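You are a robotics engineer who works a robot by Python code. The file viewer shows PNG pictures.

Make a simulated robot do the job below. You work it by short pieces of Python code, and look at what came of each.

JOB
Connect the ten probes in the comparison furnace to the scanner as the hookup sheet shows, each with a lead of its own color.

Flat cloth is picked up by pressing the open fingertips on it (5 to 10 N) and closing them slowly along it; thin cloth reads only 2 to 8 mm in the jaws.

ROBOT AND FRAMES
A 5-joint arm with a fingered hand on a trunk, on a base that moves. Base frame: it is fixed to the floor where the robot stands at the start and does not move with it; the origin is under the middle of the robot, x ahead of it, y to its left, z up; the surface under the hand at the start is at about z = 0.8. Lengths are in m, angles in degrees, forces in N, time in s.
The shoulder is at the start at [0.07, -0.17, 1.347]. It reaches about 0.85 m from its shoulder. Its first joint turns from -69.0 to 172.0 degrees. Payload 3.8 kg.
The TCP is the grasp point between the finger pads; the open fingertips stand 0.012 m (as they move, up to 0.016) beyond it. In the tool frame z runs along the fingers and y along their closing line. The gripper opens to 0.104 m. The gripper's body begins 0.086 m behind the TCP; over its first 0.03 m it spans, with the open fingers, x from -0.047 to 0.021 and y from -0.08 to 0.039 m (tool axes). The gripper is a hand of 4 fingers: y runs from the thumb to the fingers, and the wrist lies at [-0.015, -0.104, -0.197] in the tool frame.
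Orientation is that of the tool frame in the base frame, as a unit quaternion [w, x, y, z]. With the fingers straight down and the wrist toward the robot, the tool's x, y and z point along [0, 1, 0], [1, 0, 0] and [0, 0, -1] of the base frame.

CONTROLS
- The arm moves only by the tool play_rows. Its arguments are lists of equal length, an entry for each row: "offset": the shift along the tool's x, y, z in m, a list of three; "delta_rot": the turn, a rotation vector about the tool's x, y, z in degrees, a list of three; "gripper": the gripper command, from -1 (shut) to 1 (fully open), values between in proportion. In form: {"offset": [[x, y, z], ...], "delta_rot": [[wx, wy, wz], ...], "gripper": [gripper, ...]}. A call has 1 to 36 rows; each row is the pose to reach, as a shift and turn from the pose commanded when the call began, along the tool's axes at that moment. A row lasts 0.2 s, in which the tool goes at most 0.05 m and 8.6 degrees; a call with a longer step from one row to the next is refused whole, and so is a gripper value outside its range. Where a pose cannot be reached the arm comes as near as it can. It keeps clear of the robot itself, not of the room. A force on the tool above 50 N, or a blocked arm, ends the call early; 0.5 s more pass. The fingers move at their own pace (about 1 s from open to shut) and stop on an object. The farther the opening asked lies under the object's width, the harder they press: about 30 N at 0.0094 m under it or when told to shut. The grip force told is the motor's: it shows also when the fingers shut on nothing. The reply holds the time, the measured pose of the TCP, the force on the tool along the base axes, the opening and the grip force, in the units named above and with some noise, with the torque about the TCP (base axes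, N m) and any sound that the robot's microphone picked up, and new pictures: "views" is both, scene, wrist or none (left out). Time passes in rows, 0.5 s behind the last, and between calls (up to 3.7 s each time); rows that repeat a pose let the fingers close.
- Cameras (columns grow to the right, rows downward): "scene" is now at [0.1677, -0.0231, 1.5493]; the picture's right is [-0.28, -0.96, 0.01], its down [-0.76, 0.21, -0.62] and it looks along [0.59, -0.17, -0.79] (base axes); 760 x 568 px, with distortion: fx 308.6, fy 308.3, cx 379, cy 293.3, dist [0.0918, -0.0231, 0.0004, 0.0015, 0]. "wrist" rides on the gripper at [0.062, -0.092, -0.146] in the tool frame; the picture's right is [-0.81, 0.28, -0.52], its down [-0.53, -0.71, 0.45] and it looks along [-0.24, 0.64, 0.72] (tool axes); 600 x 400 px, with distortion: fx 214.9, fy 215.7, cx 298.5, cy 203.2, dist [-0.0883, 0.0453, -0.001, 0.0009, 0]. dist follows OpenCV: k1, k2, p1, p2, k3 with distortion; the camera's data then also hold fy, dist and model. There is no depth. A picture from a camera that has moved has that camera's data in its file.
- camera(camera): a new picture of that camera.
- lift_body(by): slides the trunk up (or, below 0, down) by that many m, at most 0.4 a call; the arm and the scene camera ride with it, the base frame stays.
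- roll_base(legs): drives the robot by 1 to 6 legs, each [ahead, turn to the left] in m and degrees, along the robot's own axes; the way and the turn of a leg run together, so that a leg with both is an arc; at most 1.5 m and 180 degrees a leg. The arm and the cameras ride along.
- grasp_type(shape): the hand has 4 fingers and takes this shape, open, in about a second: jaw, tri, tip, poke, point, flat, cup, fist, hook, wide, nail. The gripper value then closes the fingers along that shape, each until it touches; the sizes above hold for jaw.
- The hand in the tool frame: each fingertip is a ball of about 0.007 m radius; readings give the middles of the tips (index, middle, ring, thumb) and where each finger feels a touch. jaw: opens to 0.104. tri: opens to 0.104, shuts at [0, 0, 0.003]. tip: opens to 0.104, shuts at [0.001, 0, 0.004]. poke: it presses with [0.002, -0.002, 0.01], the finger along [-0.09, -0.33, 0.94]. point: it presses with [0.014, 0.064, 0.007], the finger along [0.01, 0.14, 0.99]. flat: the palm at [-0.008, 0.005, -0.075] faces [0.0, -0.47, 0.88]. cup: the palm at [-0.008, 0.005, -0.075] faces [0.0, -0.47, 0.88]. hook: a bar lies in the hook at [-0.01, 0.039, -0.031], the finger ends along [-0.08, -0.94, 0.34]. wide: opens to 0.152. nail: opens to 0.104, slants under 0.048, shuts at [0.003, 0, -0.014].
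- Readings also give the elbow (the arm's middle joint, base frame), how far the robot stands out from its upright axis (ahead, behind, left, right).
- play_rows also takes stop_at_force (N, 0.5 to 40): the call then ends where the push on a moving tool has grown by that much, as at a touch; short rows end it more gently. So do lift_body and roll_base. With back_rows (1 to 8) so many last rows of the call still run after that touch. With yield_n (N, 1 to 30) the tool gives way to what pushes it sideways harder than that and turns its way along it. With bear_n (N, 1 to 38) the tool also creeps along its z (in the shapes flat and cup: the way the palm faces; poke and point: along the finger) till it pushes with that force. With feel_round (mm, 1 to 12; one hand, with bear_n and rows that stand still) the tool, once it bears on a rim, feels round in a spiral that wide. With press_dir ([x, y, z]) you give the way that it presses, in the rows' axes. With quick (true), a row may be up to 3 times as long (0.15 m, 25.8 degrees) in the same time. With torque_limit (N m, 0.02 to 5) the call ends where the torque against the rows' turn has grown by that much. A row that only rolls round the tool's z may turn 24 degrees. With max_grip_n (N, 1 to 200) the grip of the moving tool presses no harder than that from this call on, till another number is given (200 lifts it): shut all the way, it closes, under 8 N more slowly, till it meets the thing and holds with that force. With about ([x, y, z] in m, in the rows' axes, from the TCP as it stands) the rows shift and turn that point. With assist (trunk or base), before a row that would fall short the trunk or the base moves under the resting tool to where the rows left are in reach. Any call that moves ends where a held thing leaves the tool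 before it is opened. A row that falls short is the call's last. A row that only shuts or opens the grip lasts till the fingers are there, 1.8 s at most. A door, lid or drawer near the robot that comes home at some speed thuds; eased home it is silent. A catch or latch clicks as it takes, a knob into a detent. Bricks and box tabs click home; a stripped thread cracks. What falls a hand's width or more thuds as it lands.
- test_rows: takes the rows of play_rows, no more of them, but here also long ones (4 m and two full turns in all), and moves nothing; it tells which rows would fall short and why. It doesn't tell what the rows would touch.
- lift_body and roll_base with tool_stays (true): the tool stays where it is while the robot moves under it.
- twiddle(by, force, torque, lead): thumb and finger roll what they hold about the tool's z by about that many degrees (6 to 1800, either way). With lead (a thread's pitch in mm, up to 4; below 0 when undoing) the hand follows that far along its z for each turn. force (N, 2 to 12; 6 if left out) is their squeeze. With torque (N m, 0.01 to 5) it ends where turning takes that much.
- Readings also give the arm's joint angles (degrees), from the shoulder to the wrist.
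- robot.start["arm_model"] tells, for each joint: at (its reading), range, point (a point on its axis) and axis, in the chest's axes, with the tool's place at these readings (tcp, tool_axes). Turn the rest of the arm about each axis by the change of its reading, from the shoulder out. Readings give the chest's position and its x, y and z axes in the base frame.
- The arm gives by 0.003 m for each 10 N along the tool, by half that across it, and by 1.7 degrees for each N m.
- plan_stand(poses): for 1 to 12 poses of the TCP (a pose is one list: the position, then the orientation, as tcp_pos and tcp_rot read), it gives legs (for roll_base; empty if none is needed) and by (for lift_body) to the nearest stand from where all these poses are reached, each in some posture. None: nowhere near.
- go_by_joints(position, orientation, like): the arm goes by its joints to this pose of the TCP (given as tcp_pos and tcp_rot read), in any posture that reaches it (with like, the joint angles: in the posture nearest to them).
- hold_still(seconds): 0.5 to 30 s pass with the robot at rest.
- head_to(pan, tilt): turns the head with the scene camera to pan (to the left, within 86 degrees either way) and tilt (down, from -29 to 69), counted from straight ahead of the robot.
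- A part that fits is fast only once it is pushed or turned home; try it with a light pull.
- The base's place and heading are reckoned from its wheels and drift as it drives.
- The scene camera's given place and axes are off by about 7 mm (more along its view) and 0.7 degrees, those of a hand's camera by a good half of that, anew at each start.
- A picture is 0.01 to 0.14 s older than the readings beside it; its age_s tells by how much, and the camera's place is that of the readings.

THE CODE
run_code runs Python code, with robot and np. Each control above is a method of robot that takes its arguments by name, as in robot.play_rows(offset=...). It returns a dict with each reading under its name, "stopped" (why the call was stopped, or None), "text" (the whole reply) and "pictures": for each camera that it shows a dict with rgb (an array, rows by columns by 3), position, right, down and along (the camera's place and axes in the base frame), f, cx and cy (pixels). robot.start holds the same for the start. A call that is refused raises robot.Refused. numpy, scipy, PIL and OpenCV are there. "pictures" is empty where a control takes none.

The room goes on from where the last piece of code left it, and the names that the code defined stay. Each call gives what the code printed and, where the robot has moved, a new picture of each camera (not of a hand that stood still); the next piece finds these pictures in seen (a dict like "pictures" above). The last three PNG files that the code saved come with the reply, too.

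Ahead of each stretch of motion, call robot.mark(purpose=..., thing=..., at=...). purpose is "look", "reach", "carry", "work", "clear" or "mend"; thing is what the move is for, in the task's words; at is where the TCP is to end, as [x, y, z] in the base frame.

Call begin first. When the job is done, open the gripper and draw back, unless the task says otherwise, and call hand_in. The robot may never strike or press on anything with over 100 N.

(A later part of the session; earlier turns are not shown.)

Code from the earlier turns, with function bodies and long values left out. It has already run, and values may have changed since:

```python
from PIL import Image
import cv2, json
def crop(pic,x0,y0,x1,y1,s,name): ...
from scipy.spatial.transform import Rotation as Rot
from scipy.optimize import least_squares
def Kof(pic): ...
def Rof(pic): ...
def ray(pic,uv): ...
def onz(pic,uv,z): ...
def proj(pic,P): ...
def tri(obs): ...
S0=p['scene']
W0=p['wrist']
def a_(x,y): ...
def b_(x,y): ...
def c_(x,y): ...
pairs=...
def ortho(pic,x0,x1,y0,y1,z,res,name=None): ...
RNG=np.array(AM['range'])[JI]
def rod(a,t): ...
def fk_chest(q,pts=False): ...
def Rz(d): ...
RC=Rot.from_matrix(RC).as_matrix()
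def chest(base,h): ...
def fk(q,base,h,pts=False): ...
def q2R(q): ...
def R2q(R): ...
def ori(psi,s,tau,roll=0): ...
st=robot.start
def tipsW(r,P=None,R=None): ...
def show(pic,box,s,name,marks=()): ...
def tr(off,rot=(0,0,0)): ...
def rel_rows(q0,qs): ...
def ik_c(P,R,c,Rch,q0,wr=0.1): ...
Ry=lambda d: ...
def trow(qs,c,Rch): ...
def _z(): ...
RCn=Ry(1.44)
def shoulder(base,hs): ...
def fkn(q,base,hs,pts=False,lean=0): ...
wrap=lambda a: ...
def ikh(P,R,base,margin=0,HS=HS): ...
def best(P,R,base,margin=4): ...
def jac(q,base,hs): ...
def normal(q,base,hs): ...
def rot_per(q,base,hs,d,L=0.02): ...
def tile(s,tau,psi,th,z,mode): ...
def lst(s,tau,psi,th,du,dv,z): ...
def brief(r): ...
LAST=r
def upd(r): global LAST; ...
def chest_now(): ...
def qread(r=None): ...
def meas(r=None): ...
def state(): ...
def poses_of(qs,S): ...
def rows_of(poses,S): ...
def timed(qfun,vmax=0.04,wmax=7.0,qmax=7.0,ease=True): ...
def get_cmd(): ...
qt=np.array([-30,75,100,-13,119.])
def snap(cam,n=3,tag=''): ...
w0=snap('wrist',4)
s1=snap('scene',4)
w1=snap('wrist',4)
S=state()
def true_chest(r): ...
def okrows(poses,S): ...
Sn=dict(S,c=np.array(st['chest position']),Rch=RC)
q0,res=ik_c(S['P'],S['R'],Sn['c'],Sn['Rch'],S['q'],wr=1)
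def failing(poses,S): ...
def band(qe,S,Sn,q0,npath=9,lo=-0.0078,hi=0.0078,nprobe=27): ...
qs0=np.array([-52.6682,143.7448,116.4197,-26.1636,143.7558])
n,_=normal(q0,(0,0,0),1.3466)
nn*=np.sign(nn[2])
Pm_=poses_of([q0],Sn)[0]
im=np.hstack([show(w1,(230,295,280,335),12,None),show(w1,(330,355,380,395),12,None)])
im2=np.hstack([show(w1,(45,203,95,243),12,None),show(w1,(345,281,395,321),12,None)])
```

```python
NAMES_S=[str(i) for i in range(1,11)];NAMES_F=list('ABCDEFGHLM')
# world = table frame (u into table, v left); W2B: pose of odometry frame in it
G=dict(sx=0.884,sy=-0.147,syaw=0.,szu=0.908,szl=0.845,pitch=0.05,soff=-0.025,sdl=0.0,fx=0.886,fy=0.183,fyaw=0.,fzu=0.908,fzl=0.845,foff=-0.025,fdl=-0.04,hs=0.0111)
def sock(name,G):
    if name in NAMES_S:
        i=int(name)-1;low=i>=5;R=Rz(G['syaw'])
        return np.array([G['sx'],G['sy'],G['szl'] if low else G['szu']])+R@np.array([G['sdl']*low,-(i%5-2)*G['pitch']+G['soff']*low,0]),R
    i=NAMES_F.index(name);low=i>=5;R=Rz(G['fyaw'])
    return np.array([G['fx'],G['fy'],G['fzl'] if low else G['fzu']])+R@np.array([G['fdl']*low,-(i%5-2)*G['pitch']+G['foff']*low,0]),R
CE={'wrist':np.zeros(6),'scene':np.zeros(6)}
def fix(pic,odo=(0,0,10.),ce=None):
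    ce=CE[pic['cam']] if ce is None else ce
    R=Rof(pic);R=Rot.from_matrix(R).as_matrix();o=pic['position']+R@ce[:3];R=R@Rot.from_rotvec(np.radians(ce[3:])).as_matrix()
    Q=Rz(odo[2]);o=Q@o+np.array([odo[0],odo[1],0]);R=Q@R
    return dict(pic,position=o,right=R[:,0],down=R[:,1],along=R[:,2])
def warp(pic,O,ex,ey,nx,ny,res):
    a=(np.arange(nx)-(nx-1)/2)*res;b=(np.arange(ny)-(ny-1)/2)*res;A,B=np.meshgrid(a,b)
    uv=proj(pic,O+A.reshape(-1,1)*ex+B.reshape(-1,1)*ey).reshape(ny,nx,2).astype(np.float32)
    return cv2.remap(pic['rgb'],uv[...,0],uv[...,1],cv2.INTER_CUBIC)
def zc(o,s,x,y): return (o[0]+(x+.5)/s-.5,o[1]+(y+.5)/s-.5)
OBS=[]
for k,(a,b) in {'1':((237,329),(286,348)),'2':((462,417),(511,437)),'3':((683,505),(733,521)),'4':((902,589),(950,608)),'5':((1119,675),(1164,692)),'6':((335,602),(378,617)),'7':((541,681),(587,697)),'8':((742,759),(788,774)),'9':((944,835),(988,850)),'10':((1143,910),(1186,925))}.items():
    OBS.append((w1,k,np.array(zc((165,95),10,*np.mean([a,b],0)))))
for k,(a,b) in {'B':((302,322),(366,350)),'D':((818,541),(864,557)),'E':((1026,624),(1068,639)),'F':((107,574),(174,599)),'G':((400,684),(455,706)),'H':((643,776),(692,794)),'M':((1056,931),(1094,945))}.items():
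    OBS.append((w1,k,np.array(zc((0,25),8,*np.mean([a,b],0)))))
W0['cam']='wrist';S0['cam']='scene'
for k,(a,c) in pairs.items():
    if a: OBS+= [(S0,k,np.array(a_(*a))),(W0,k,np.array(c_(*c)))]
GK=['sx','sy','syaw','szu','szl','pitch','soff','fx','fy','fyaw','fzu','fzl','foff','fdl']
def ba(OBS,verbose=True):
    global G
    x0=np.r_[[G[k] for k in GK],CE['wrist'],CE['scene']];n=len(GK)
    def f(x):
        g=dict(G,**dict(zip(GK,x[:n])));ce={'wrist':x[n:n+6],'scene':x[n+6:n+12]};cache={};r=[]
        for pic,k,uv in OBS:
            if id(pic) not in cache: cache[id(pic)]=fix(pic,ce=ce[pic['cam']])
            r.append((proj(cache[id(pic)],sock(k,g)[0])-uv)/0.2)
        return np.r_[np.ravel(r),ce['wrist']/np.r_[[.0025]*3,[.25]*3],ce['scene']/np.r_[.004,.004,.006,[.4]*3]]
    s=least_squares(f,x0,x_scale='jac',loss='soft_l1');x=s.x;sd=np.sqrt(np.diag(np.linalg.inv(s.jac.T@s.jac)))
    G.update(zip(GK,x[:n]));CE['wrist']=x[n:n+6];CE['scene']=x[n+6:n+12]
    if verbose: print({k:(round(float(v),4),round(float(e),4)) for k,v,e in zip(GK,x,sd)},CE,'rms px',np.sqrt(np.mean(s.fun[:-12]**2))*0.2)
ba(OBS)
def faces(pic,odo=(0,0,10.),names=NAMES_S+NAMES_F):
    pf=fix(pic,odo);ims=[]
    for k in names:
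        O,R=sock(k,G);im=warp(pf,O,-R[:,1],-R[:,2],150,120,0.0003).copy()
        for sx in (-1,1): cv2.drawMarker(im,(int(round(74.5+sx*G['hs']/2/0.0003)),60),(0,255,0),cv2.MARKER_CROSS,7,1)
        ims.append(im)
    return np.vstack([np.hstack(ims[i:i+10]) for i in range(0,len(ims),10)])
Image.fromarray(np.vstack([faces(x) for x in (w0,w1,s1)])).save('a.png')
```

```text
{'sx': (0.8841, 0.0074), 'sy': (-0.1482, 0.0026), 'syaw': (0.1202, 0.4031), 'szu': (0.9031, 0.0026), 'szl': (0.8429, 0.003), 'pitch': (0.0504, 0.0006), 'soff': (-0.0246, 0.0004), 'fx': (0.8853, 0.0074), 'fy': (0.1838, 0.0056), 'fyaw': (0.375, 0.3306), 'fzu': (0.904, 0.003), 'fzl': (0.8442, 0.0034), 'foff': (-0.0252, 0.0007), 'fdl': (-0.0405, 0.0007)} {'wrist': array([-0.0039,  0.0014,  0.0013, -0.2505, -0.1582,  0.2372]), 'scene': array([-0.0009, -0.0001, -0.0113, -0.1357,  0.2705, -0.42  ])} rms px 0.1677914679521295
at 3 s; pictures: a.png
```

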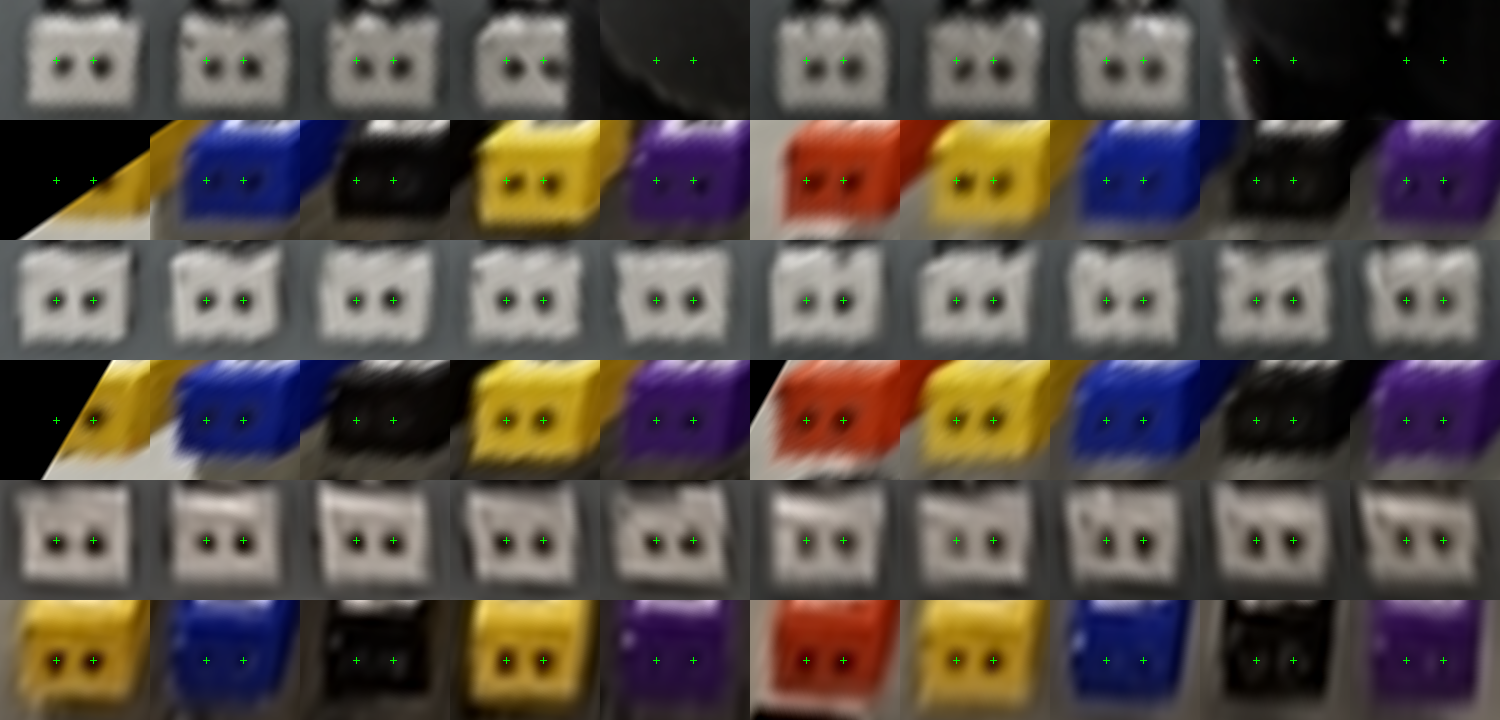

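```python
def mount_of(pic,r):
    P,R=meas(r);return R.T@(pic['position']-P),R.T@Rof(pic)
ms=[mount_of(W0,st),mount_of(w0,w0['read']),mount_of(w1,w1['read'])]
for m in ms: print(m[0],np.round(m[1].T.ravel(),4))
MP=np.array([0.062,-0.092,-0.146]);MR=Rot.from_matrix([m[1] for m in ms]).mean().as_matrix();print(MR.T)
def tool_of(pic):
    R=Rot.from_matrix(Rof(pic)).as_matrix()@MR.T;return pic['position']-R@MP,R
for pic,rr,(Pc_,Rc_) in ((W0,st,(np.array([0.509,-0.2965,1.0311]),np.array([[-0.001,1,0.0017],[1,0.001,0.0019],[0.0019,0.0017,-1]]))),(w0,w0['read'],(np.array([0.509,-0.2965,1.0311]),np.array([[-0.001,1,0.0017],[1,0.001,0.0019],[0.0019,0.0017,-1]]))),(w1,w1['read'],(S['P'],S['R']))):
    P,R=tool_of(pic);q=qread(rr);n,_=normal(q,(0,0,0),1.3466)
    e=np.r_[Pc_-P,Rot.from_matrix(Rc_@R.T).as_rotvec()]
    p1,R1=fk_chest(q);Rch=R@R1.T
    print('tcp',P,'e',e[:3],np.degrees(e[3:]),'n',n*np.sign(n[2]),'chest',P-Rch@p1,Rot.from_matrix(Rch@RCn.T).as_rotvec(degrees=True))
    qn,_=ik_c(Pc_,Rc_,Sn['c'],Sn['Rch'],q,wr=0.37);print('   dq',q-qn)
```

```text
[ 0.0648 -0.0928 -0.1474] [-0.8104  0.2759 -0.5167 -0.5334 -0.712   0.4565 -0.242   0.6457  0.7243]
[ 0.0618 -0.0926 -0.1455] [-0.8101  0.2743 -0.5183 -0.5333 -0.7121  0.4568 -0.2437  0.6464  0.723 ]
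[ 0.0624 -0.0938 -0.1444] [-0.81    0.2742 -0.5184 -0.5332 -0.7125  0.4564 -0.2442  0.646   0.7233]
[[-0.8102  0.2748 -0.5178]
 [-0.5333 -0.7122  0.4565]
 [-0.2433  0.646   0.7235]]
tcp [ 0.5148 -0.294   1.0246] e [-0.0058 -0.0025  0.0065] [-0.192  -0.0596 -0.0757] n [-0.2987 -0.2678  0.8501 -0.1684  0.2617 -0.1395] chest [0.0689 0.0001 1.3561] [0.162  1.5311 0.0126]
   dq [ 1.5023 -4.3795  4.9286 -4.8582 -4.4   ]
tcp [ 0.5146 -0.2932  1.0246] e [-0.0056 -0.0033  0.0065] [-0.194  -0.0638 -0.0089] n [-0.2983 -0.2713  0.8481 -0.1724  0.2615 -0.1417] chest [ 0.0684 -0.0003  1.3537] [ 0.0037  1.4802 -0.0534]
   dq [ 1.6023 -3.8795  5.1286 -4.8582 -3.8   ]
tcp [ 0.5308 -0.3913  1.0359] e [-0.0166 -0.0064  0.0166] [-0.0661 -0.0217 -0.0966] n [-0.6455 -0.2541  0.711  -0.0003  0.1144 -0.0108] chest [0.0692 0.0009 1.3535] [ 0.0197  1.5422 -0.0345]
   dq [ 1.4796 -4.4915  2.6913 -2.5629 -4.5256]
at 3 s; pictures: none, as the robot has not moved
```

```python
ODO=np.array([0,0,10.])
def orth(pf,u0,u1,v0,v1,z,res):
    return warp(pf,np.array([(u0+u1)/2,(v0+v1)/2,z]),np.array([0,-1.,0]),np.array([-1.,0,0]),int(round((v1-v0)/res)),int(round((u1-u0)/res)),res).copy()
def grid(im,u0,u1,v0,v1,res,step=0.1):
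    for u in np.arange(np.ceil(u0/step)*step,u1,step):
        y=int((u1-u)/res);cv2.line(im,(0,y),(12,y),(255,0,255),1);cv2.putText(im,f'{u:.2f}',(14,y+4),0,0.4,(255,0,255),1)
        for v in np.arange(np.ceil(v0/step)*step,v1,step): cv2.drawMarker(im,(int((v1-v)/res),y),(255,0,255),cv2.MARKER_CROSS,6,1)
    for v in np.arange(np.ceil(v0/step)*step,v1,step): cv2.putText(im,f'{v:.2f}',(int((v1-v)/res)-15,im.shape[0]-4),0,0.4,(255,0,255),1)
    return im
def top(pic,odo=None,box=(0.38,0.95,-0.8,0.55),z=0.812,res=0.0009):
    return grid(orth(fix(pic,ODO if odo is None else odo),*box,z,res),*box,res)
Image.fromarray(np.vstack([top(s1),top(w1)])).save('a.png')
for k,(us,uw) in {'y2R':((463.5,328),zc((230,295),12,232,230)),'y3R':((534,336.5),zc((330,355),12,283,213)),'p2L':((352,319.5),zc((45,203),12,325,222))}.items():
    print(k,tri([(fix(s1),us),(fix(w1),uw)]))
```

```text
y2R (array([ 0.6003, -0.2882,  0.8057]), [array([0.1, 0.1]), array([-0.1, -0.3])])
y3R (array([ 0.5545, -0.4691,  0.8132]), [array([ 0.7, -0.2]), array([-1.2, -0.3])])
p2L (array([0.6539, 0.0255, 0.8109]), [array([0., 0.]), array([ 0., -0.])])
at 3 s; pictures: a.png
```

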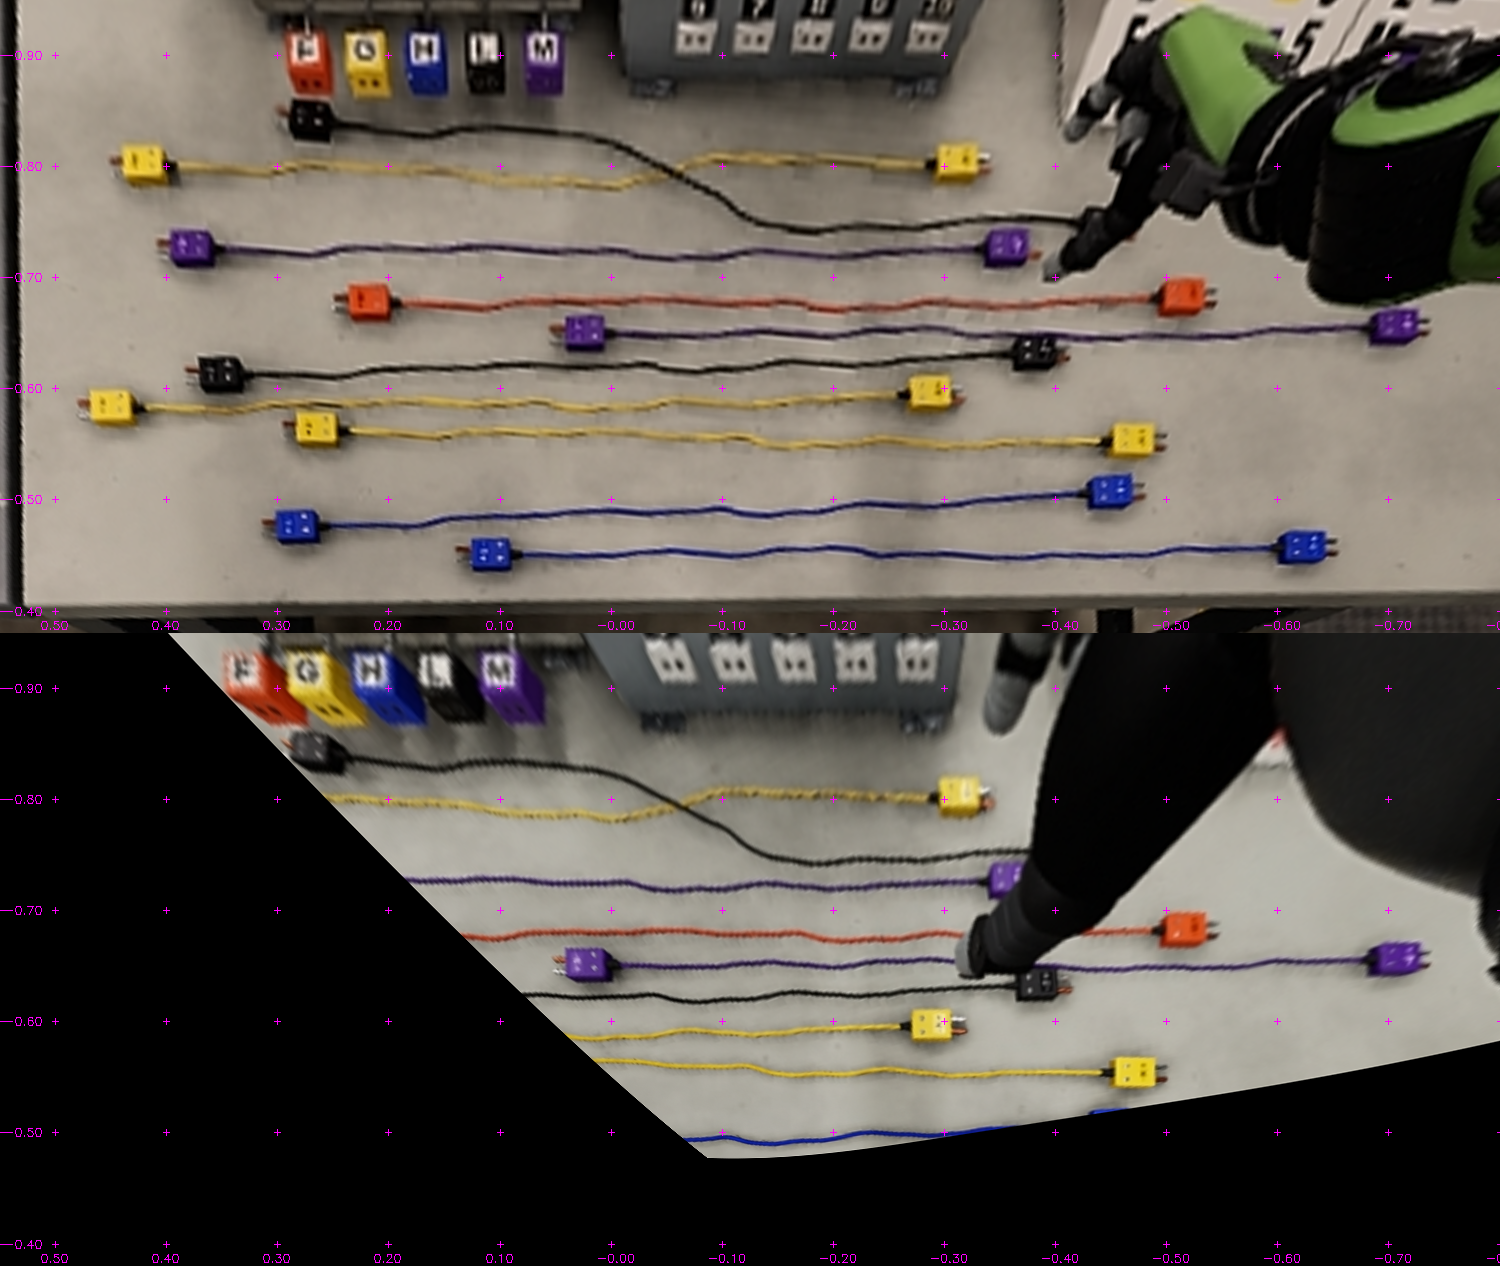

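```python
LEAN=1.52;PIV=np.array([0.15,0,0])
def unlean(P,R,base):
    Rb=Rz(base[2]);o=np.array([base[0],base[1],0]);Pl=Rb.T@(P-o);L=Ry(-LEAN)
    return PIV+L@(Pl-PIV),L@Rb.T@R
def solve(P,R,base,margin=7,hmin=1.0,hmax=1.478):
    Pl,Rl=unlean(P,R,base);out=[]
    for h,q,m,g in ikh(Pl,Rl,(0,0,0),margin):
        if not hmin<=h<=hmax: continue
        _,_,pts=fkn(q,base,h,True,lean=LEAN)
        if pts[2][2]<0.98: continue
        n,sv=normal(q,base,h)
        if sv<0.09: continue
        out.append(dict(h=h,q=q,m=m,n=n,sv=sv,elbow=pts[2],ru=np.degrees(abs(n[0])*0.02/np.linalg.norm(n[3:])),rz=np.degrees(abs(n[2])*0.02/np.linalg.norm(n[3:]))))
    return out
ZT=0.7995;ZG=0.0075
PL={'k1L':(0.842,0.272,90),'y1L':(0.802,0.420,88),'p1L':(0.727,0.378,88),'oL':(0.678,0.218,88),'p2L':(0.652,0.024,88),'k2L':(0.613,0.352,88),'y2L':(0.583,0.450,88),'y3L':(0.564,0.265,88),'b1L':(0.477,0.283,90),'b2L':(0.452,0.109,88),
'y1R':(0.804,-0.312,-90),'k1R':(0.750,-0.44,-92),'p1R':(0.727,-0.357,-89),'oR':(0.682,-0.514,-88),'p2R':(0.656,-0.704,-88),'k2R':(0.632,-0.382,-90),'y2R':(0.597,-0.288,-88),'y3R':(0.554,-0.470,-90),'b1R':(0.508,-0.449,-88),'b2R':(0.457,-0.622,-90)}
def pickpose(k,tau):
    u,v,psi=PL[k];return np.array([u,v,ZT+ZG]),ori(psi,'A' if k[-1]=='L' else 'B',tau)
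def inspose(nm,tau,s):
    O,R=sock(nm,G);return O+np.array([-0.028,0,0]),ori(0,s,tau)
res=[]
for tau in (30,35,40):
  for bu in (0.10,0.13):
    for bv in np.arange(0.05,0.4,0.05):
      for th in range(35,71,5):
        b=(bu,bv,th);a=solve(*pickpose('p2L',tau),b);c=solve(*inspose('M',tau,'A'),b)
        if a and c: res.append((c[0]['ru']+abs(a[0]['h']-c[0]['h'])*10,tau,b,a[0],c[0]))
res.sort(key=lambda x:x[0])
for x in res[:25]: print(round(x[0],2),x[1],np.round(x[2],2),'pick h%.3f rz%.1f m%.0f'%(x[3]['h'],x[3]['rz'],x[3]['m']),np.round(x[3]['q']),'ins h%.3f ru%.1f m%.0f'%(x[4]['h'],x[4]['ru'],x[4]['m']),np.round(x[4]['q']))
```

```text
0.19 35 [ 0.13  0.35 45.  ] pick h1.376 rz3.5 m24 [-33.  46.  26.  54. 102.] ins h1.384 ru0.1 m13 [-18.  49.  67. -60. 159.]
0.21 35 [ 0.13  0.3  50.  ] pick h1.413 rz3.9 m16 [-27.  41.  18.  55.  98.] ins h1.394 ru0.0 m9 [-20.  48.  68. -63. 163.]
0.29 30 [ 0.13  0.3  50.  ] pick h1.432 rz3.9 m19 [-27.  40.  21.  48.  95.] ins h1.429 ru0.3 m17 [-12.  44.  57. -59. 155.]
0.36 40 [ 0.1   0.35 45.  ] pick h1.337 rz3.4 m22 [-32.  50.  24.  59. 108.] ins h1.346 ru0.3 m9 [-18.  53.  69. -61. 163.]
0.4 35 [ 0.1  0.3 50. ] pick h1.395 rz3.7 m20 [-29.  44.  22.  52. 102.] ins h1.391 ru0.4 m14 [-13.  48.  60. -60. 158.]
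0.43 35 [ 0.13  0.35 40.  ] pick h1.368 rz3.4 m30 [-36.  50.  40.  45. 102.] ins h1.352 ru0.3 m18 [-15.  50.  75. -67. 154.]
0.44 35 [ 0.13  0.35 50.  ] pick h1.369 rz3.5 m8 [-29.  44.  10.  64. 102.] ins h1.411 ru0.0 m8 [-20.  48.  58. -53. 164.]
0.45 30 [ 0.13  0.35 40.  ] pick h1.382 rz3.3 m29 [-37.  50.  44.  38.  99.] ins h1.384 ru0.4 m26 [ -9.  46.  66. -64. 146.]
0.53 40 [ 0.13  0.35 40.  ] pick h1.352 rz3.5 m31 [-35.  50.  36.  52. 105.] ins h1.317 ru0.2 m10 [-21.  55.  83. -69. 162.]
0.54 35 [ 0.1   0.25 55.  ] pick h1.425 rz4.2 m10 [-22.  39.  12.  54.  99.] ins h1.402 ru0.3 m10 [-13.  46.  60. -63. 162.]
0.58 35 [ 0.1   0.35 40.  ] pick h1.346 rz3.4 m29 [-37.  54.  42.  43. 106.] ins h1.346 ru0.6 m23 [ -8.  49.  69. -65. 149.]
0.59 30 [ 0.13  0.35 45.  ] pick h1.395 rz3.5 m28 [-34.  46.  30.  47.  98.] ins h1.419 ru0.4 m22 [-10.  45.  56. -56. 150.]
0.6 30 [ 0.13  0.3  45.  ] pick h1.423 rz3.1 m34 [-32.  43.  38.  37.  95.] ins h1.393 ru0.3 m21 [-11.  45.  68. -67. 151.]
0.63 40 [ 0.1   0.35 40.  ] pick h1.331 rz3.4 m31 [-35.  54.  38.  51. 109.] ins h1.313 ru0.5 m15 [-14.  53.  77. -67. 157.]
0.64 35 [ 0.13  0.3  45.  ] pick h1.408 rz3.3 m33 [-32.  43.  35.  44.  99.] ins h1.360 ru0.2 m14 [-17.  49.  77. -71. 158.]
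0.7 35 [ 0.1   0.35 45.  ] pick h1.356 rz3.4 m27 [-34.  50.  29.  52. 105.] ins h1.381 ru0.5 m18 [-11.  49.  59. -57. 154.]
0.77 35 [ 0.1  0.3 45. ] pick h1.387 rz3.3 m33 [-33.  47.  38.  42. 102.] ins h1.356 ru0.5 m18 [-11.  49.  70. -68. 154.]
0.79 30 [ 0.13  0.25 50.  ] pick h1.461 rz3.4 m26 [-26.  37.  28.  40.  92.] ins h1.403 ru0.2 m17 [-12.  44.  68. -70. 155.]
0.79 30 [ 0.13  0.35 35.  ] pick h1.360 rz3.5 m25 [-41.  55.  57.  30. 101.] ins h1.341 ru0.6 m32 [ -6.  46.  76. -72. 140.]
0.79 30 [ 0.1   0.25 55.  ] pick h1.444 rz4.3 m14 [-23.  38.  16.  47.  96.] ins h1.434 ru0.7 m18 [ -6.  43.  47. -58. 154.]
0.8 30 [ 0.1  0.3 45. ] pick h1.401 rz3.1 m32 [-34.  47.  42.  35.  99.] ins h1.386 ru0.7 m26 [ -5.  45.  61. -65. 146.]
0.82 35 [ 0.13  0.25 50.  ] pick h1.444 rz3.7 m23 [-26.  38.  25.  46.  95.] ins h1.368 ru0.1 m10 [-18.  48.  77. -74. 162.]
0.82 30 [ 0.1  0.3 50. ] pick h1.413 rz3.6 m24 [-29.  43.  26.  44.  99.] ins h1.422 ru0.7 m22 [ -5.  44.  48. -56. 150.]
0.85 40 [ 0.1  0.3 45. ] pick h1.372 rz3.4 m32 [-32.  47.  34.  49. 105.] ins h1.323 ru0.4 m11 [-17.  53.  79. -71. 161.]
0.86 35 [ 0.13  0.35 35.  ] pick h1.349 rz3.5 m27 [-39.  54.  53.  37. 104.] ins h1.312 ru0.5 m25 [-11.  50.  84. -74. 147.]
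at 3 s; pictures: none, as the robot has not moved
```

```python
B1=(0.12,0.29,47.)
a=solve(*pickpose('p2L',35),B1)[0];c=solve(*inspose('M',35,'A'),B1)[0];print(a,c)
robot.mark(purpose='reach',thing='left plug of the purple lead for probe M',at=(Rz(-10)@np.array([0.652,0.024,0.807])).tolist())
r=upd(robot.lift_body(by=0.13));print(r['text'])
S=state();print(S);w2=snap('wrist',2);print(tool_of(w2))
```

```text
{'h': np.float64(1.411519233331385), 'q': array([-30.2195,  42.6492,  31.1985,  45.6964,  98.9488]), 'm': np.float64(29.198517418859666), 'n': array([ 0.4957, -0.3941, -0.7339,  0.136 ,  0.1077,  0.1739]), 'sv': np.float64(0.15966213011241287), 'elbow': array([0.4132, 0.0189, 1.1853]), 'ru': np.float64(2.312285517042288), 'rz': np.float64(3.4237785639498473)} {'h': np.float64(1.3681258957667533), 'q': array([-15.796 ,  48.3711,  73.091 , -68.9149, 158.6797]), 'm': np.float64(13.32029816820247), 'n': array([ 0.0775,  0.4435, -0.773 , -0.3271, -0.3045,  0.0006]), 'sv': np.float64(0.13490153212713857), 'elbow': array([0.4757, 0.0511, 1.1457]), 'ru': np.float64(0.19874173410006218), 'rz': np.float64(1.982274809120615)}
clock: 4.4
tcp_pos: [0.5308, -0.3912, 1.1654]
tcp_rot: [-0.009, 0.784, 0.606, 0.137]
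wrist_force: [0.7, -0.3, 0.0]
ft_torque: [-0.01, 0.02, 0.0]
grip_width: 0.0743
finger_force: 0.1
shape: tip
fingertips: [[0.0002, 0.0461, 0.0041], [-0.0084, -0.0032, -0.0465], [-0.0257, -0.0073, -0.055], [-0.0004, -0.0458, 0.0024]]
joint angles: [-41.6, 109.7, 0.0, 112.4, 0.0, -23.4, 128.4]
elbow: [0.1702, -0.4884, 1.5437]
trunk travel left (down, up): [-0.93, 0.01]
robot x, y, heading: [-0.0004, 0.0013, 0.1]
stands out: [0.586, 0.271, 0.309, 0.563]
chest position: [0.0379, -0.0009, 1.4816]
chest axes: [[0.9997, -0.0001, -0.0249], [0.0001, 1.0, 0.0], [0.0249, 0.0, 0.9997]]
head pan, tilt: [-16.0, 50.5]
{'P': array([ 0.5152, -0.3966,  1.1797]), 'R': array([[ 0.2312,  0.9517,  0.202 ],
       [ 0.9468, -0.2678,  0.1783],
       [ 0.2238,  0.15  , -0.963 ]]), 'c': array([ 0.0379, -0.0009,  1.4816]), 'Rch': array([[ 0.9997,  0.0001,  0.0249],
       [-0.0001,  1.    , -0.    ],
       [-0.0249, -0.    ,  0.9997]]), 'q': array([-42.6878, 113.3213, 110.0529, -21.086 , 132.0507]), 'res': array([ 0.0004,  0.0001, -0.0005, -0.0007,  0.0004, -0.0003])}
(array([ 0.5307, -0.3897,  1.165 ]), array([[ 0.2313,  0.9518,  0.2013],
       [ 0.9459, -0.2684,  0.1821],
       [ 0.2274,  0.1483, -0.9625]]))
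at 4 s; pictures: scene, wrist
```

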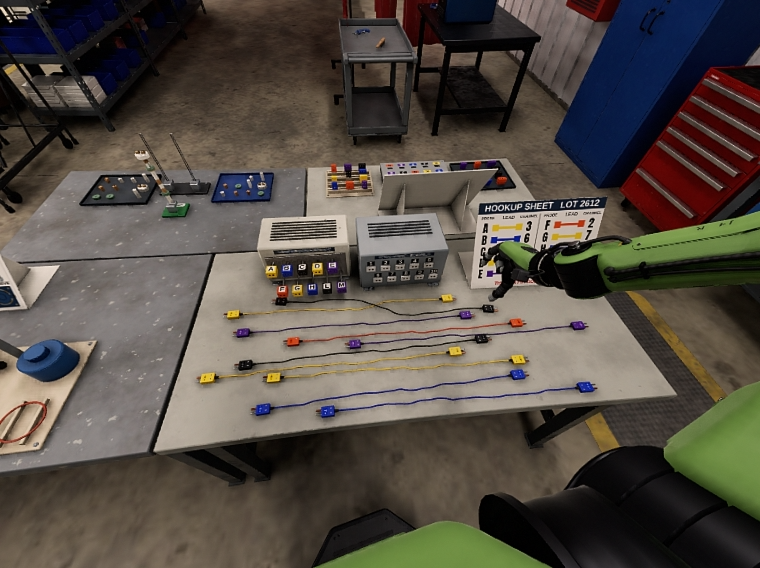

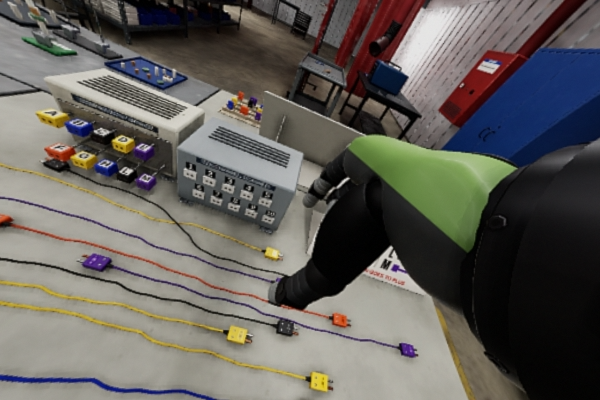

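```python
DH=0.13
def nominal():
    bx,by,_=LAST['robot x, y, heading'];X=np.array(LAST['chest axes'])[0];yaw=np.degrees(np.arctan2(X[1],X[0]))
    Rb=Rz(yaw);return np.array([bx,by,0])+Rb@np.array([0.0347,-0.0022,1.3507+DH]),Rb@RC
def state():
    P,R=get_cmd();c,Rch=nominal();q,res=ik_c(P,R,c,Rch,np.clip(qread(),RNG[:,0]-2,RNG[:,1]+2),wr=0.37)
    return dict(P=P,R=R,c=c,Rch=Rch,q=q,res=res)
def npos(q,S):
    n,_=normal(q,(0,0,0),1.3466);n=n*np.sign(n[2]);Rb=S['Rch']@RCn.T;return Rb@n[:3]/np.linalg.norm(n[:3])
def margins(qs,S,ds=(-2,-1,0,1,2)):
    ps=poses_of(qs,S);nn=[npos(q,S) for q in qs]
    return {d:sorted(failing([(P+d*1e-3*n_,R) for (P,R),n_ in zip(ps,nn)],S)) for d in ds}
S=state();print(S['q'],S['res'])
qt=a['q'].copy()
qs=timed(lambda t:S['q']+(qt-S['q'])*t);ps=poses_of(qs,S);print(np.array([np.r_[p_[0],q] for p_,q in zip(ps,qs)]))
print(margins(qs,S,(-3,-2,-1,0,1,2,3)))
```

```text
[-43.2359 114.9007 109.4318 -20.6095 133.6387] [ 0.0002  0.0001 -0.0002 -0.0001  0.0001 -0.    ]
[[  0.5166  -0.4137   1.1774 -42.8022 112.4935 106.8252 -18.4003 132.4829]
 [  0.5149  -0.4517   1.171  -41.8498 107.207  101.101  -13.5489 129.9448]
 [  0.5075  -0.4884   1.1619 -40.9151 102.0186  95.4831  -8.7875 127.4537]
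 [  0.4948  -0.5228   1.1498 -40.0006  96.9421  89.9864  -4.1287 125.0163]
 [  0.4774  -0.5538   1.135  -39.1084  91.9899  84.6241   0.416  122.6386]
 [  0.456   -0.5808   1.1177 -38.2404  87.1714  79.4067   4.8379 120.3251]
 [  0.4315  -0.6033   1.0981 -37.3975  82.4928  74.3407   9.1316 118.0788]
 [  0.4047  -0.6208   1.0767 -36.5802  77.956   69.4283  13.2951 115.9005]
 [  0.3761  -0.6333   1.054  -35.7881  73.5597  64.668   17.3296 113.7898]
 [  0.3466  -0.6408   1.0304 -35.0207  69.2996  60.0553  21.2391 111.7444]
 [  0.3165  -0.6434   1.0063 -34.2766  65.1696  55.5833  25.0292 109.7614]
 [  0.2865  -0.6414   0.9822 -33.5546  61.1617  51.2436  28.7073 107.8372]
 [  0.2568  -0.6349   0.9584 -32.853   57.2675  47.027   32.2811 105.9674]
 [  0.2278  -0.6244   0.9353 -32.1703  53.4779  42.9237  35.7588 104.1479]
 [  0.1997  -0.6101   0.913  -31.5049  49.7842  38.9242  39.1486 102.3745]
 [  0.1727  -0.5923   0.892  -30.8551  46.1775  35.0188  42.4585 100.6428]
 [  0.1545  -0.578    0.8781 -30.4088  43.7     32.3362  44.7322  99.4533]
 [  0.1468  -0.5714   0.8723 -30.2195  42.6492  31.1985  45.6964  98.9488]]
{-3: [3, 4, 5, 6, 7, 8, 9, 10], -2: [3, 5, 7, 9], -1: [], 0: [], 1: [], 2: [], 3: [1, 2]}
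at 4 s; pictures: scene, wrist
```

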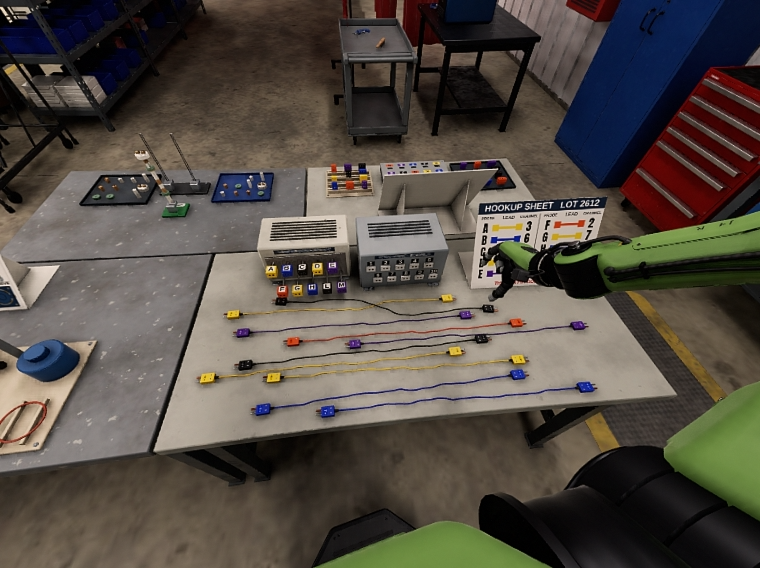

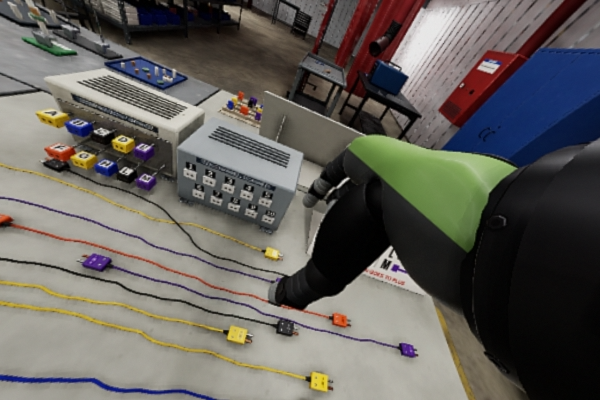

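```python
def play(poses,S,grip,**kw):
    off,rot=rows_of(poses,S)
    g=list(np.broadcast_to(grip,(len(off),)).astype(float))
    r=upd(robot.play_rows(offset=off,delta_rot=rot,gripper=g,**kw));return r
def say(r):
    skip=('stands out','chest axes','head pan','elbow','shape','trunk travel','tcp_rot')
    print(' | '.join(l for l in r['text'].split('\n') if not l.startswith(skip)))
ps2=[(P+0.0009*npos(q,S),R) for (P,R),q in zip(ps,qs)]
r=play(ps2,S,np.linspace(0.4,-0.2,len(ps2)));say(r)
S=state();print(S['P'],S['q'],S['res']);w3=snap('wrist',2);s3=snap('scene',3);P_,R_=tool_of(w3);print(P_,S['P']-P_,Rot.from_matrix(S['R']@R_.T).as_rotvec(degrees=True),qread()-S['q'])
show(s3,(465,190,615,300),9,'a.png');
```

```text
clock: 6.2 | tcp_pos: [0.5189, -0.5055, 1.1391] | wrist_force: [-0.1, 0.0, 0.7] | ft_torque: [0.02, 0.01, 0.03] | grip_width: 0.0682 | finger_force: 0.0 | fingertips: [[0.0005, 0.0393, 0.0035], [-0.0084, -0.0032, -0.0465], [-0.0257, -0.0073, -0.055], [-0.0003, -0.0408, 0.0033]] | joint angles: [-38.9, 94.8, 0.0, 93.5, 0.0, -7.2, 121.5] | out of reach, approached as far as the arm can: row 4 (row 4: the arm can't take that pose from this posture; short by 0.02 m and 1.0 degrees) | joints allow a turn about the tool's z of: [0.0, 0.0] | robot x, y, heading: [-0.0004, 0.0013, 0.1] | chest position: [0.0368, -0.0001, 1.4827] | stops so far: 1 | stopped in row 5: the arm was blocked; the commanded pose is now the measured one
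[ 0.4996 -0.5047  1.1548] [-40.4864  99.1631  92.9668  -6.6024 125.8627] [ 0.0006 -0.     -0.0005 -0.      0.0001 -0.0001]
[ 0.5201 -0.5051  1.1372] [-0.0204  0.0004  0.0175] [-0.0936 -0.1593  0.1003] [ 1.5864 -4.3631  0.5332 -0.5976 -4.3627]
at 6 s; pictures: scene, wrist, a.png
```

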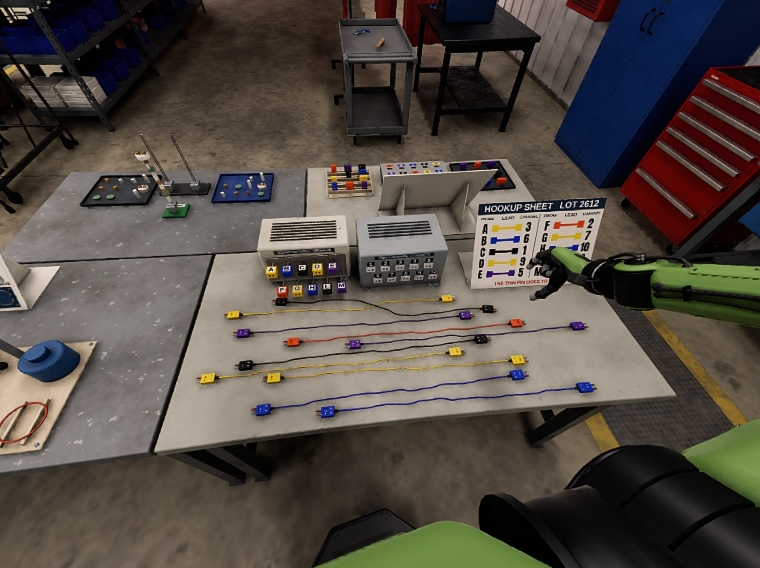

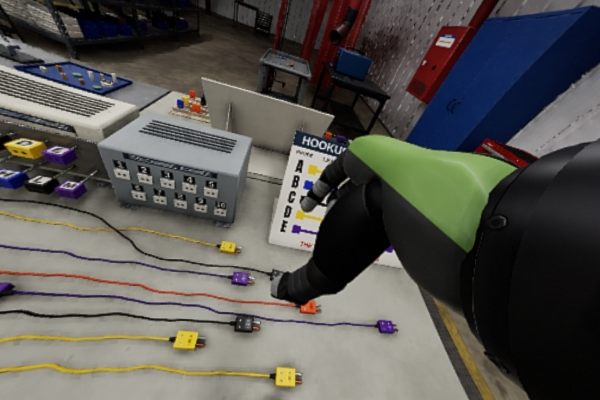

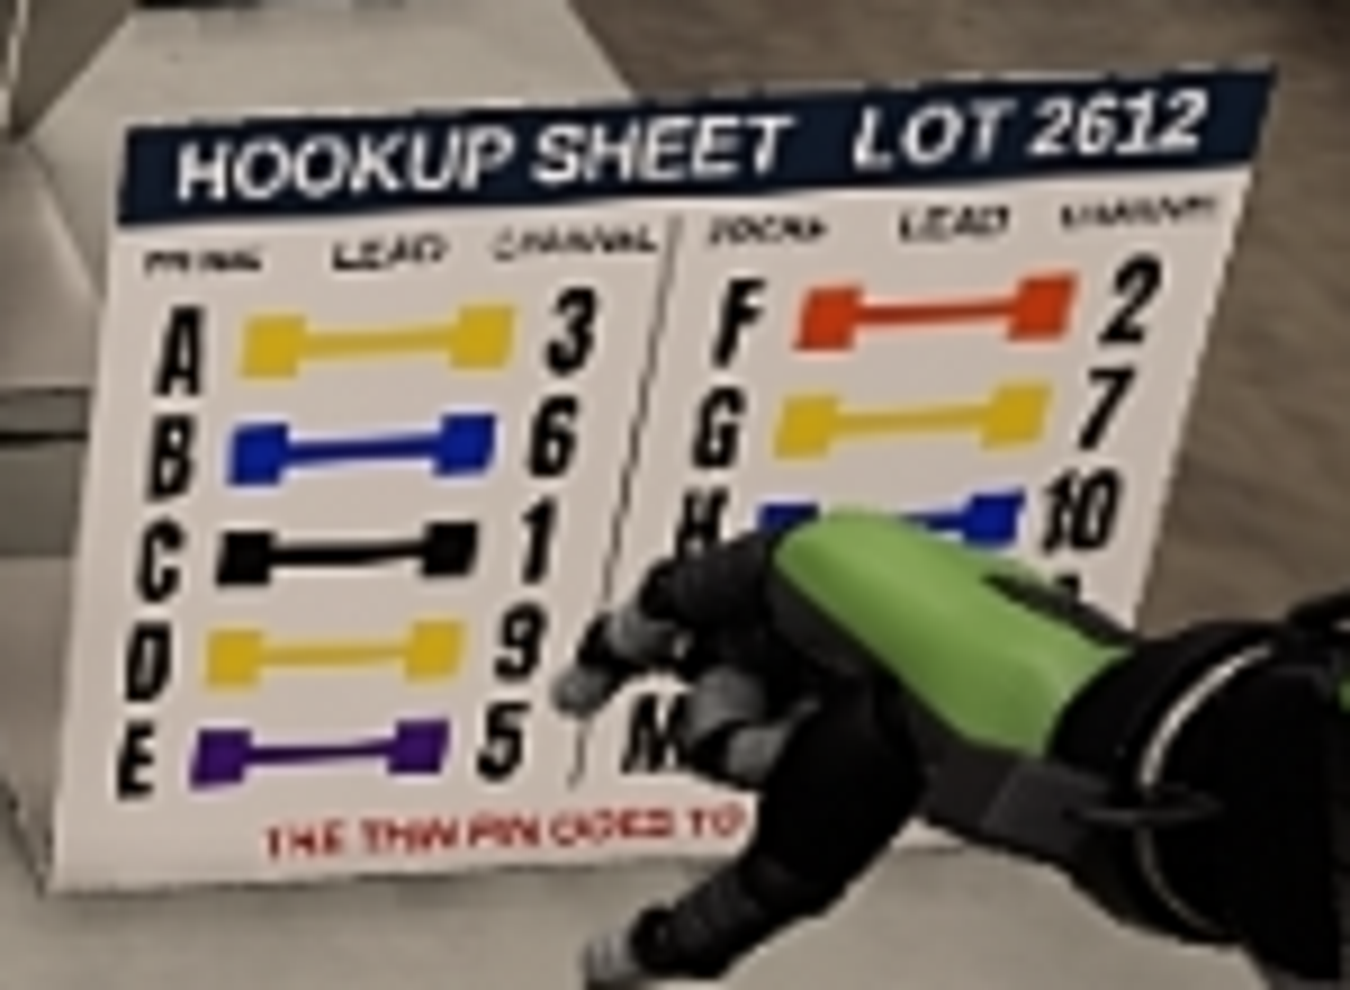

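```python
def q7(q): return [float(q[0]),float(q[1]),0.,float(q[2]),0.,float(q[3]),float(q[4])]
def gbj(q,S):
    P,R=poses_of([q],S)[0]
    return upd(robot.go_by_joints(position=P.tolist(),orientation=R2q(R),like=q7(q)))
def report():
    S=state();w=snap('wrist',2);P_,R_=tool_of(w)
    print('cmd',S['P'],'q',S['q'].round(1),'res',(S['res'][:3]*1e3).round(1),'| cmd-true mm',((S['P']-P_)*1e3).round(1),'deg',Rot.from_matrix(S['R']@R_.T).as_rotvec(degrees=True).round(2),'dq',(qread()-S['q']).round(1),'n',npos(S['q'],S).round(2))
    return S,w
r=gbj(qt,S);say(r)
S,w4=report();s4=snap('scene',3)
show(s4,(465,190,615,300),8,'a.png');
```

```text
clock: 8.8 | tcp_pos: [0.1485, -0.5698, 0.8741] | wrist_force: [-0.6, 0.5, -0.3] | ft_torque: [0.0, -0.01, 0.0] | grip_width: 0.0682 | finger_force: 0.0 | fingertips: [[0.0005, 0.0393, 0.0035], [-0.0084, -0.0032, -0.0465], [-0.0257, -0.0073, -0.055], [-0.0003, -0.0408, 0.0033]] | joint angles: [-28.3, 41.3, 0.0, 24.1, 0.0, 52.3, 97.4] | robot x, y, heading: [-0.0004, 0.0013, 0.1] | chest position: [0.0384, 0.0, 1.4813] | stops so far: 1
cmd [ 0.1466 -0.5711  0.8732] q [-30.2  42.7  31.1  45.7  98.9] res [ 0.  -0.6 -0.7] | cmd-true mm [-3.7 -1.8  1.1] deg [-0.03 -0.09 -0.12] dq [ 1.9 -1.4 -7.   6.6 -1.5] n [-0.05  0.65  0.76]
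at 9 s; pictures: scene, wrist, a.png
```

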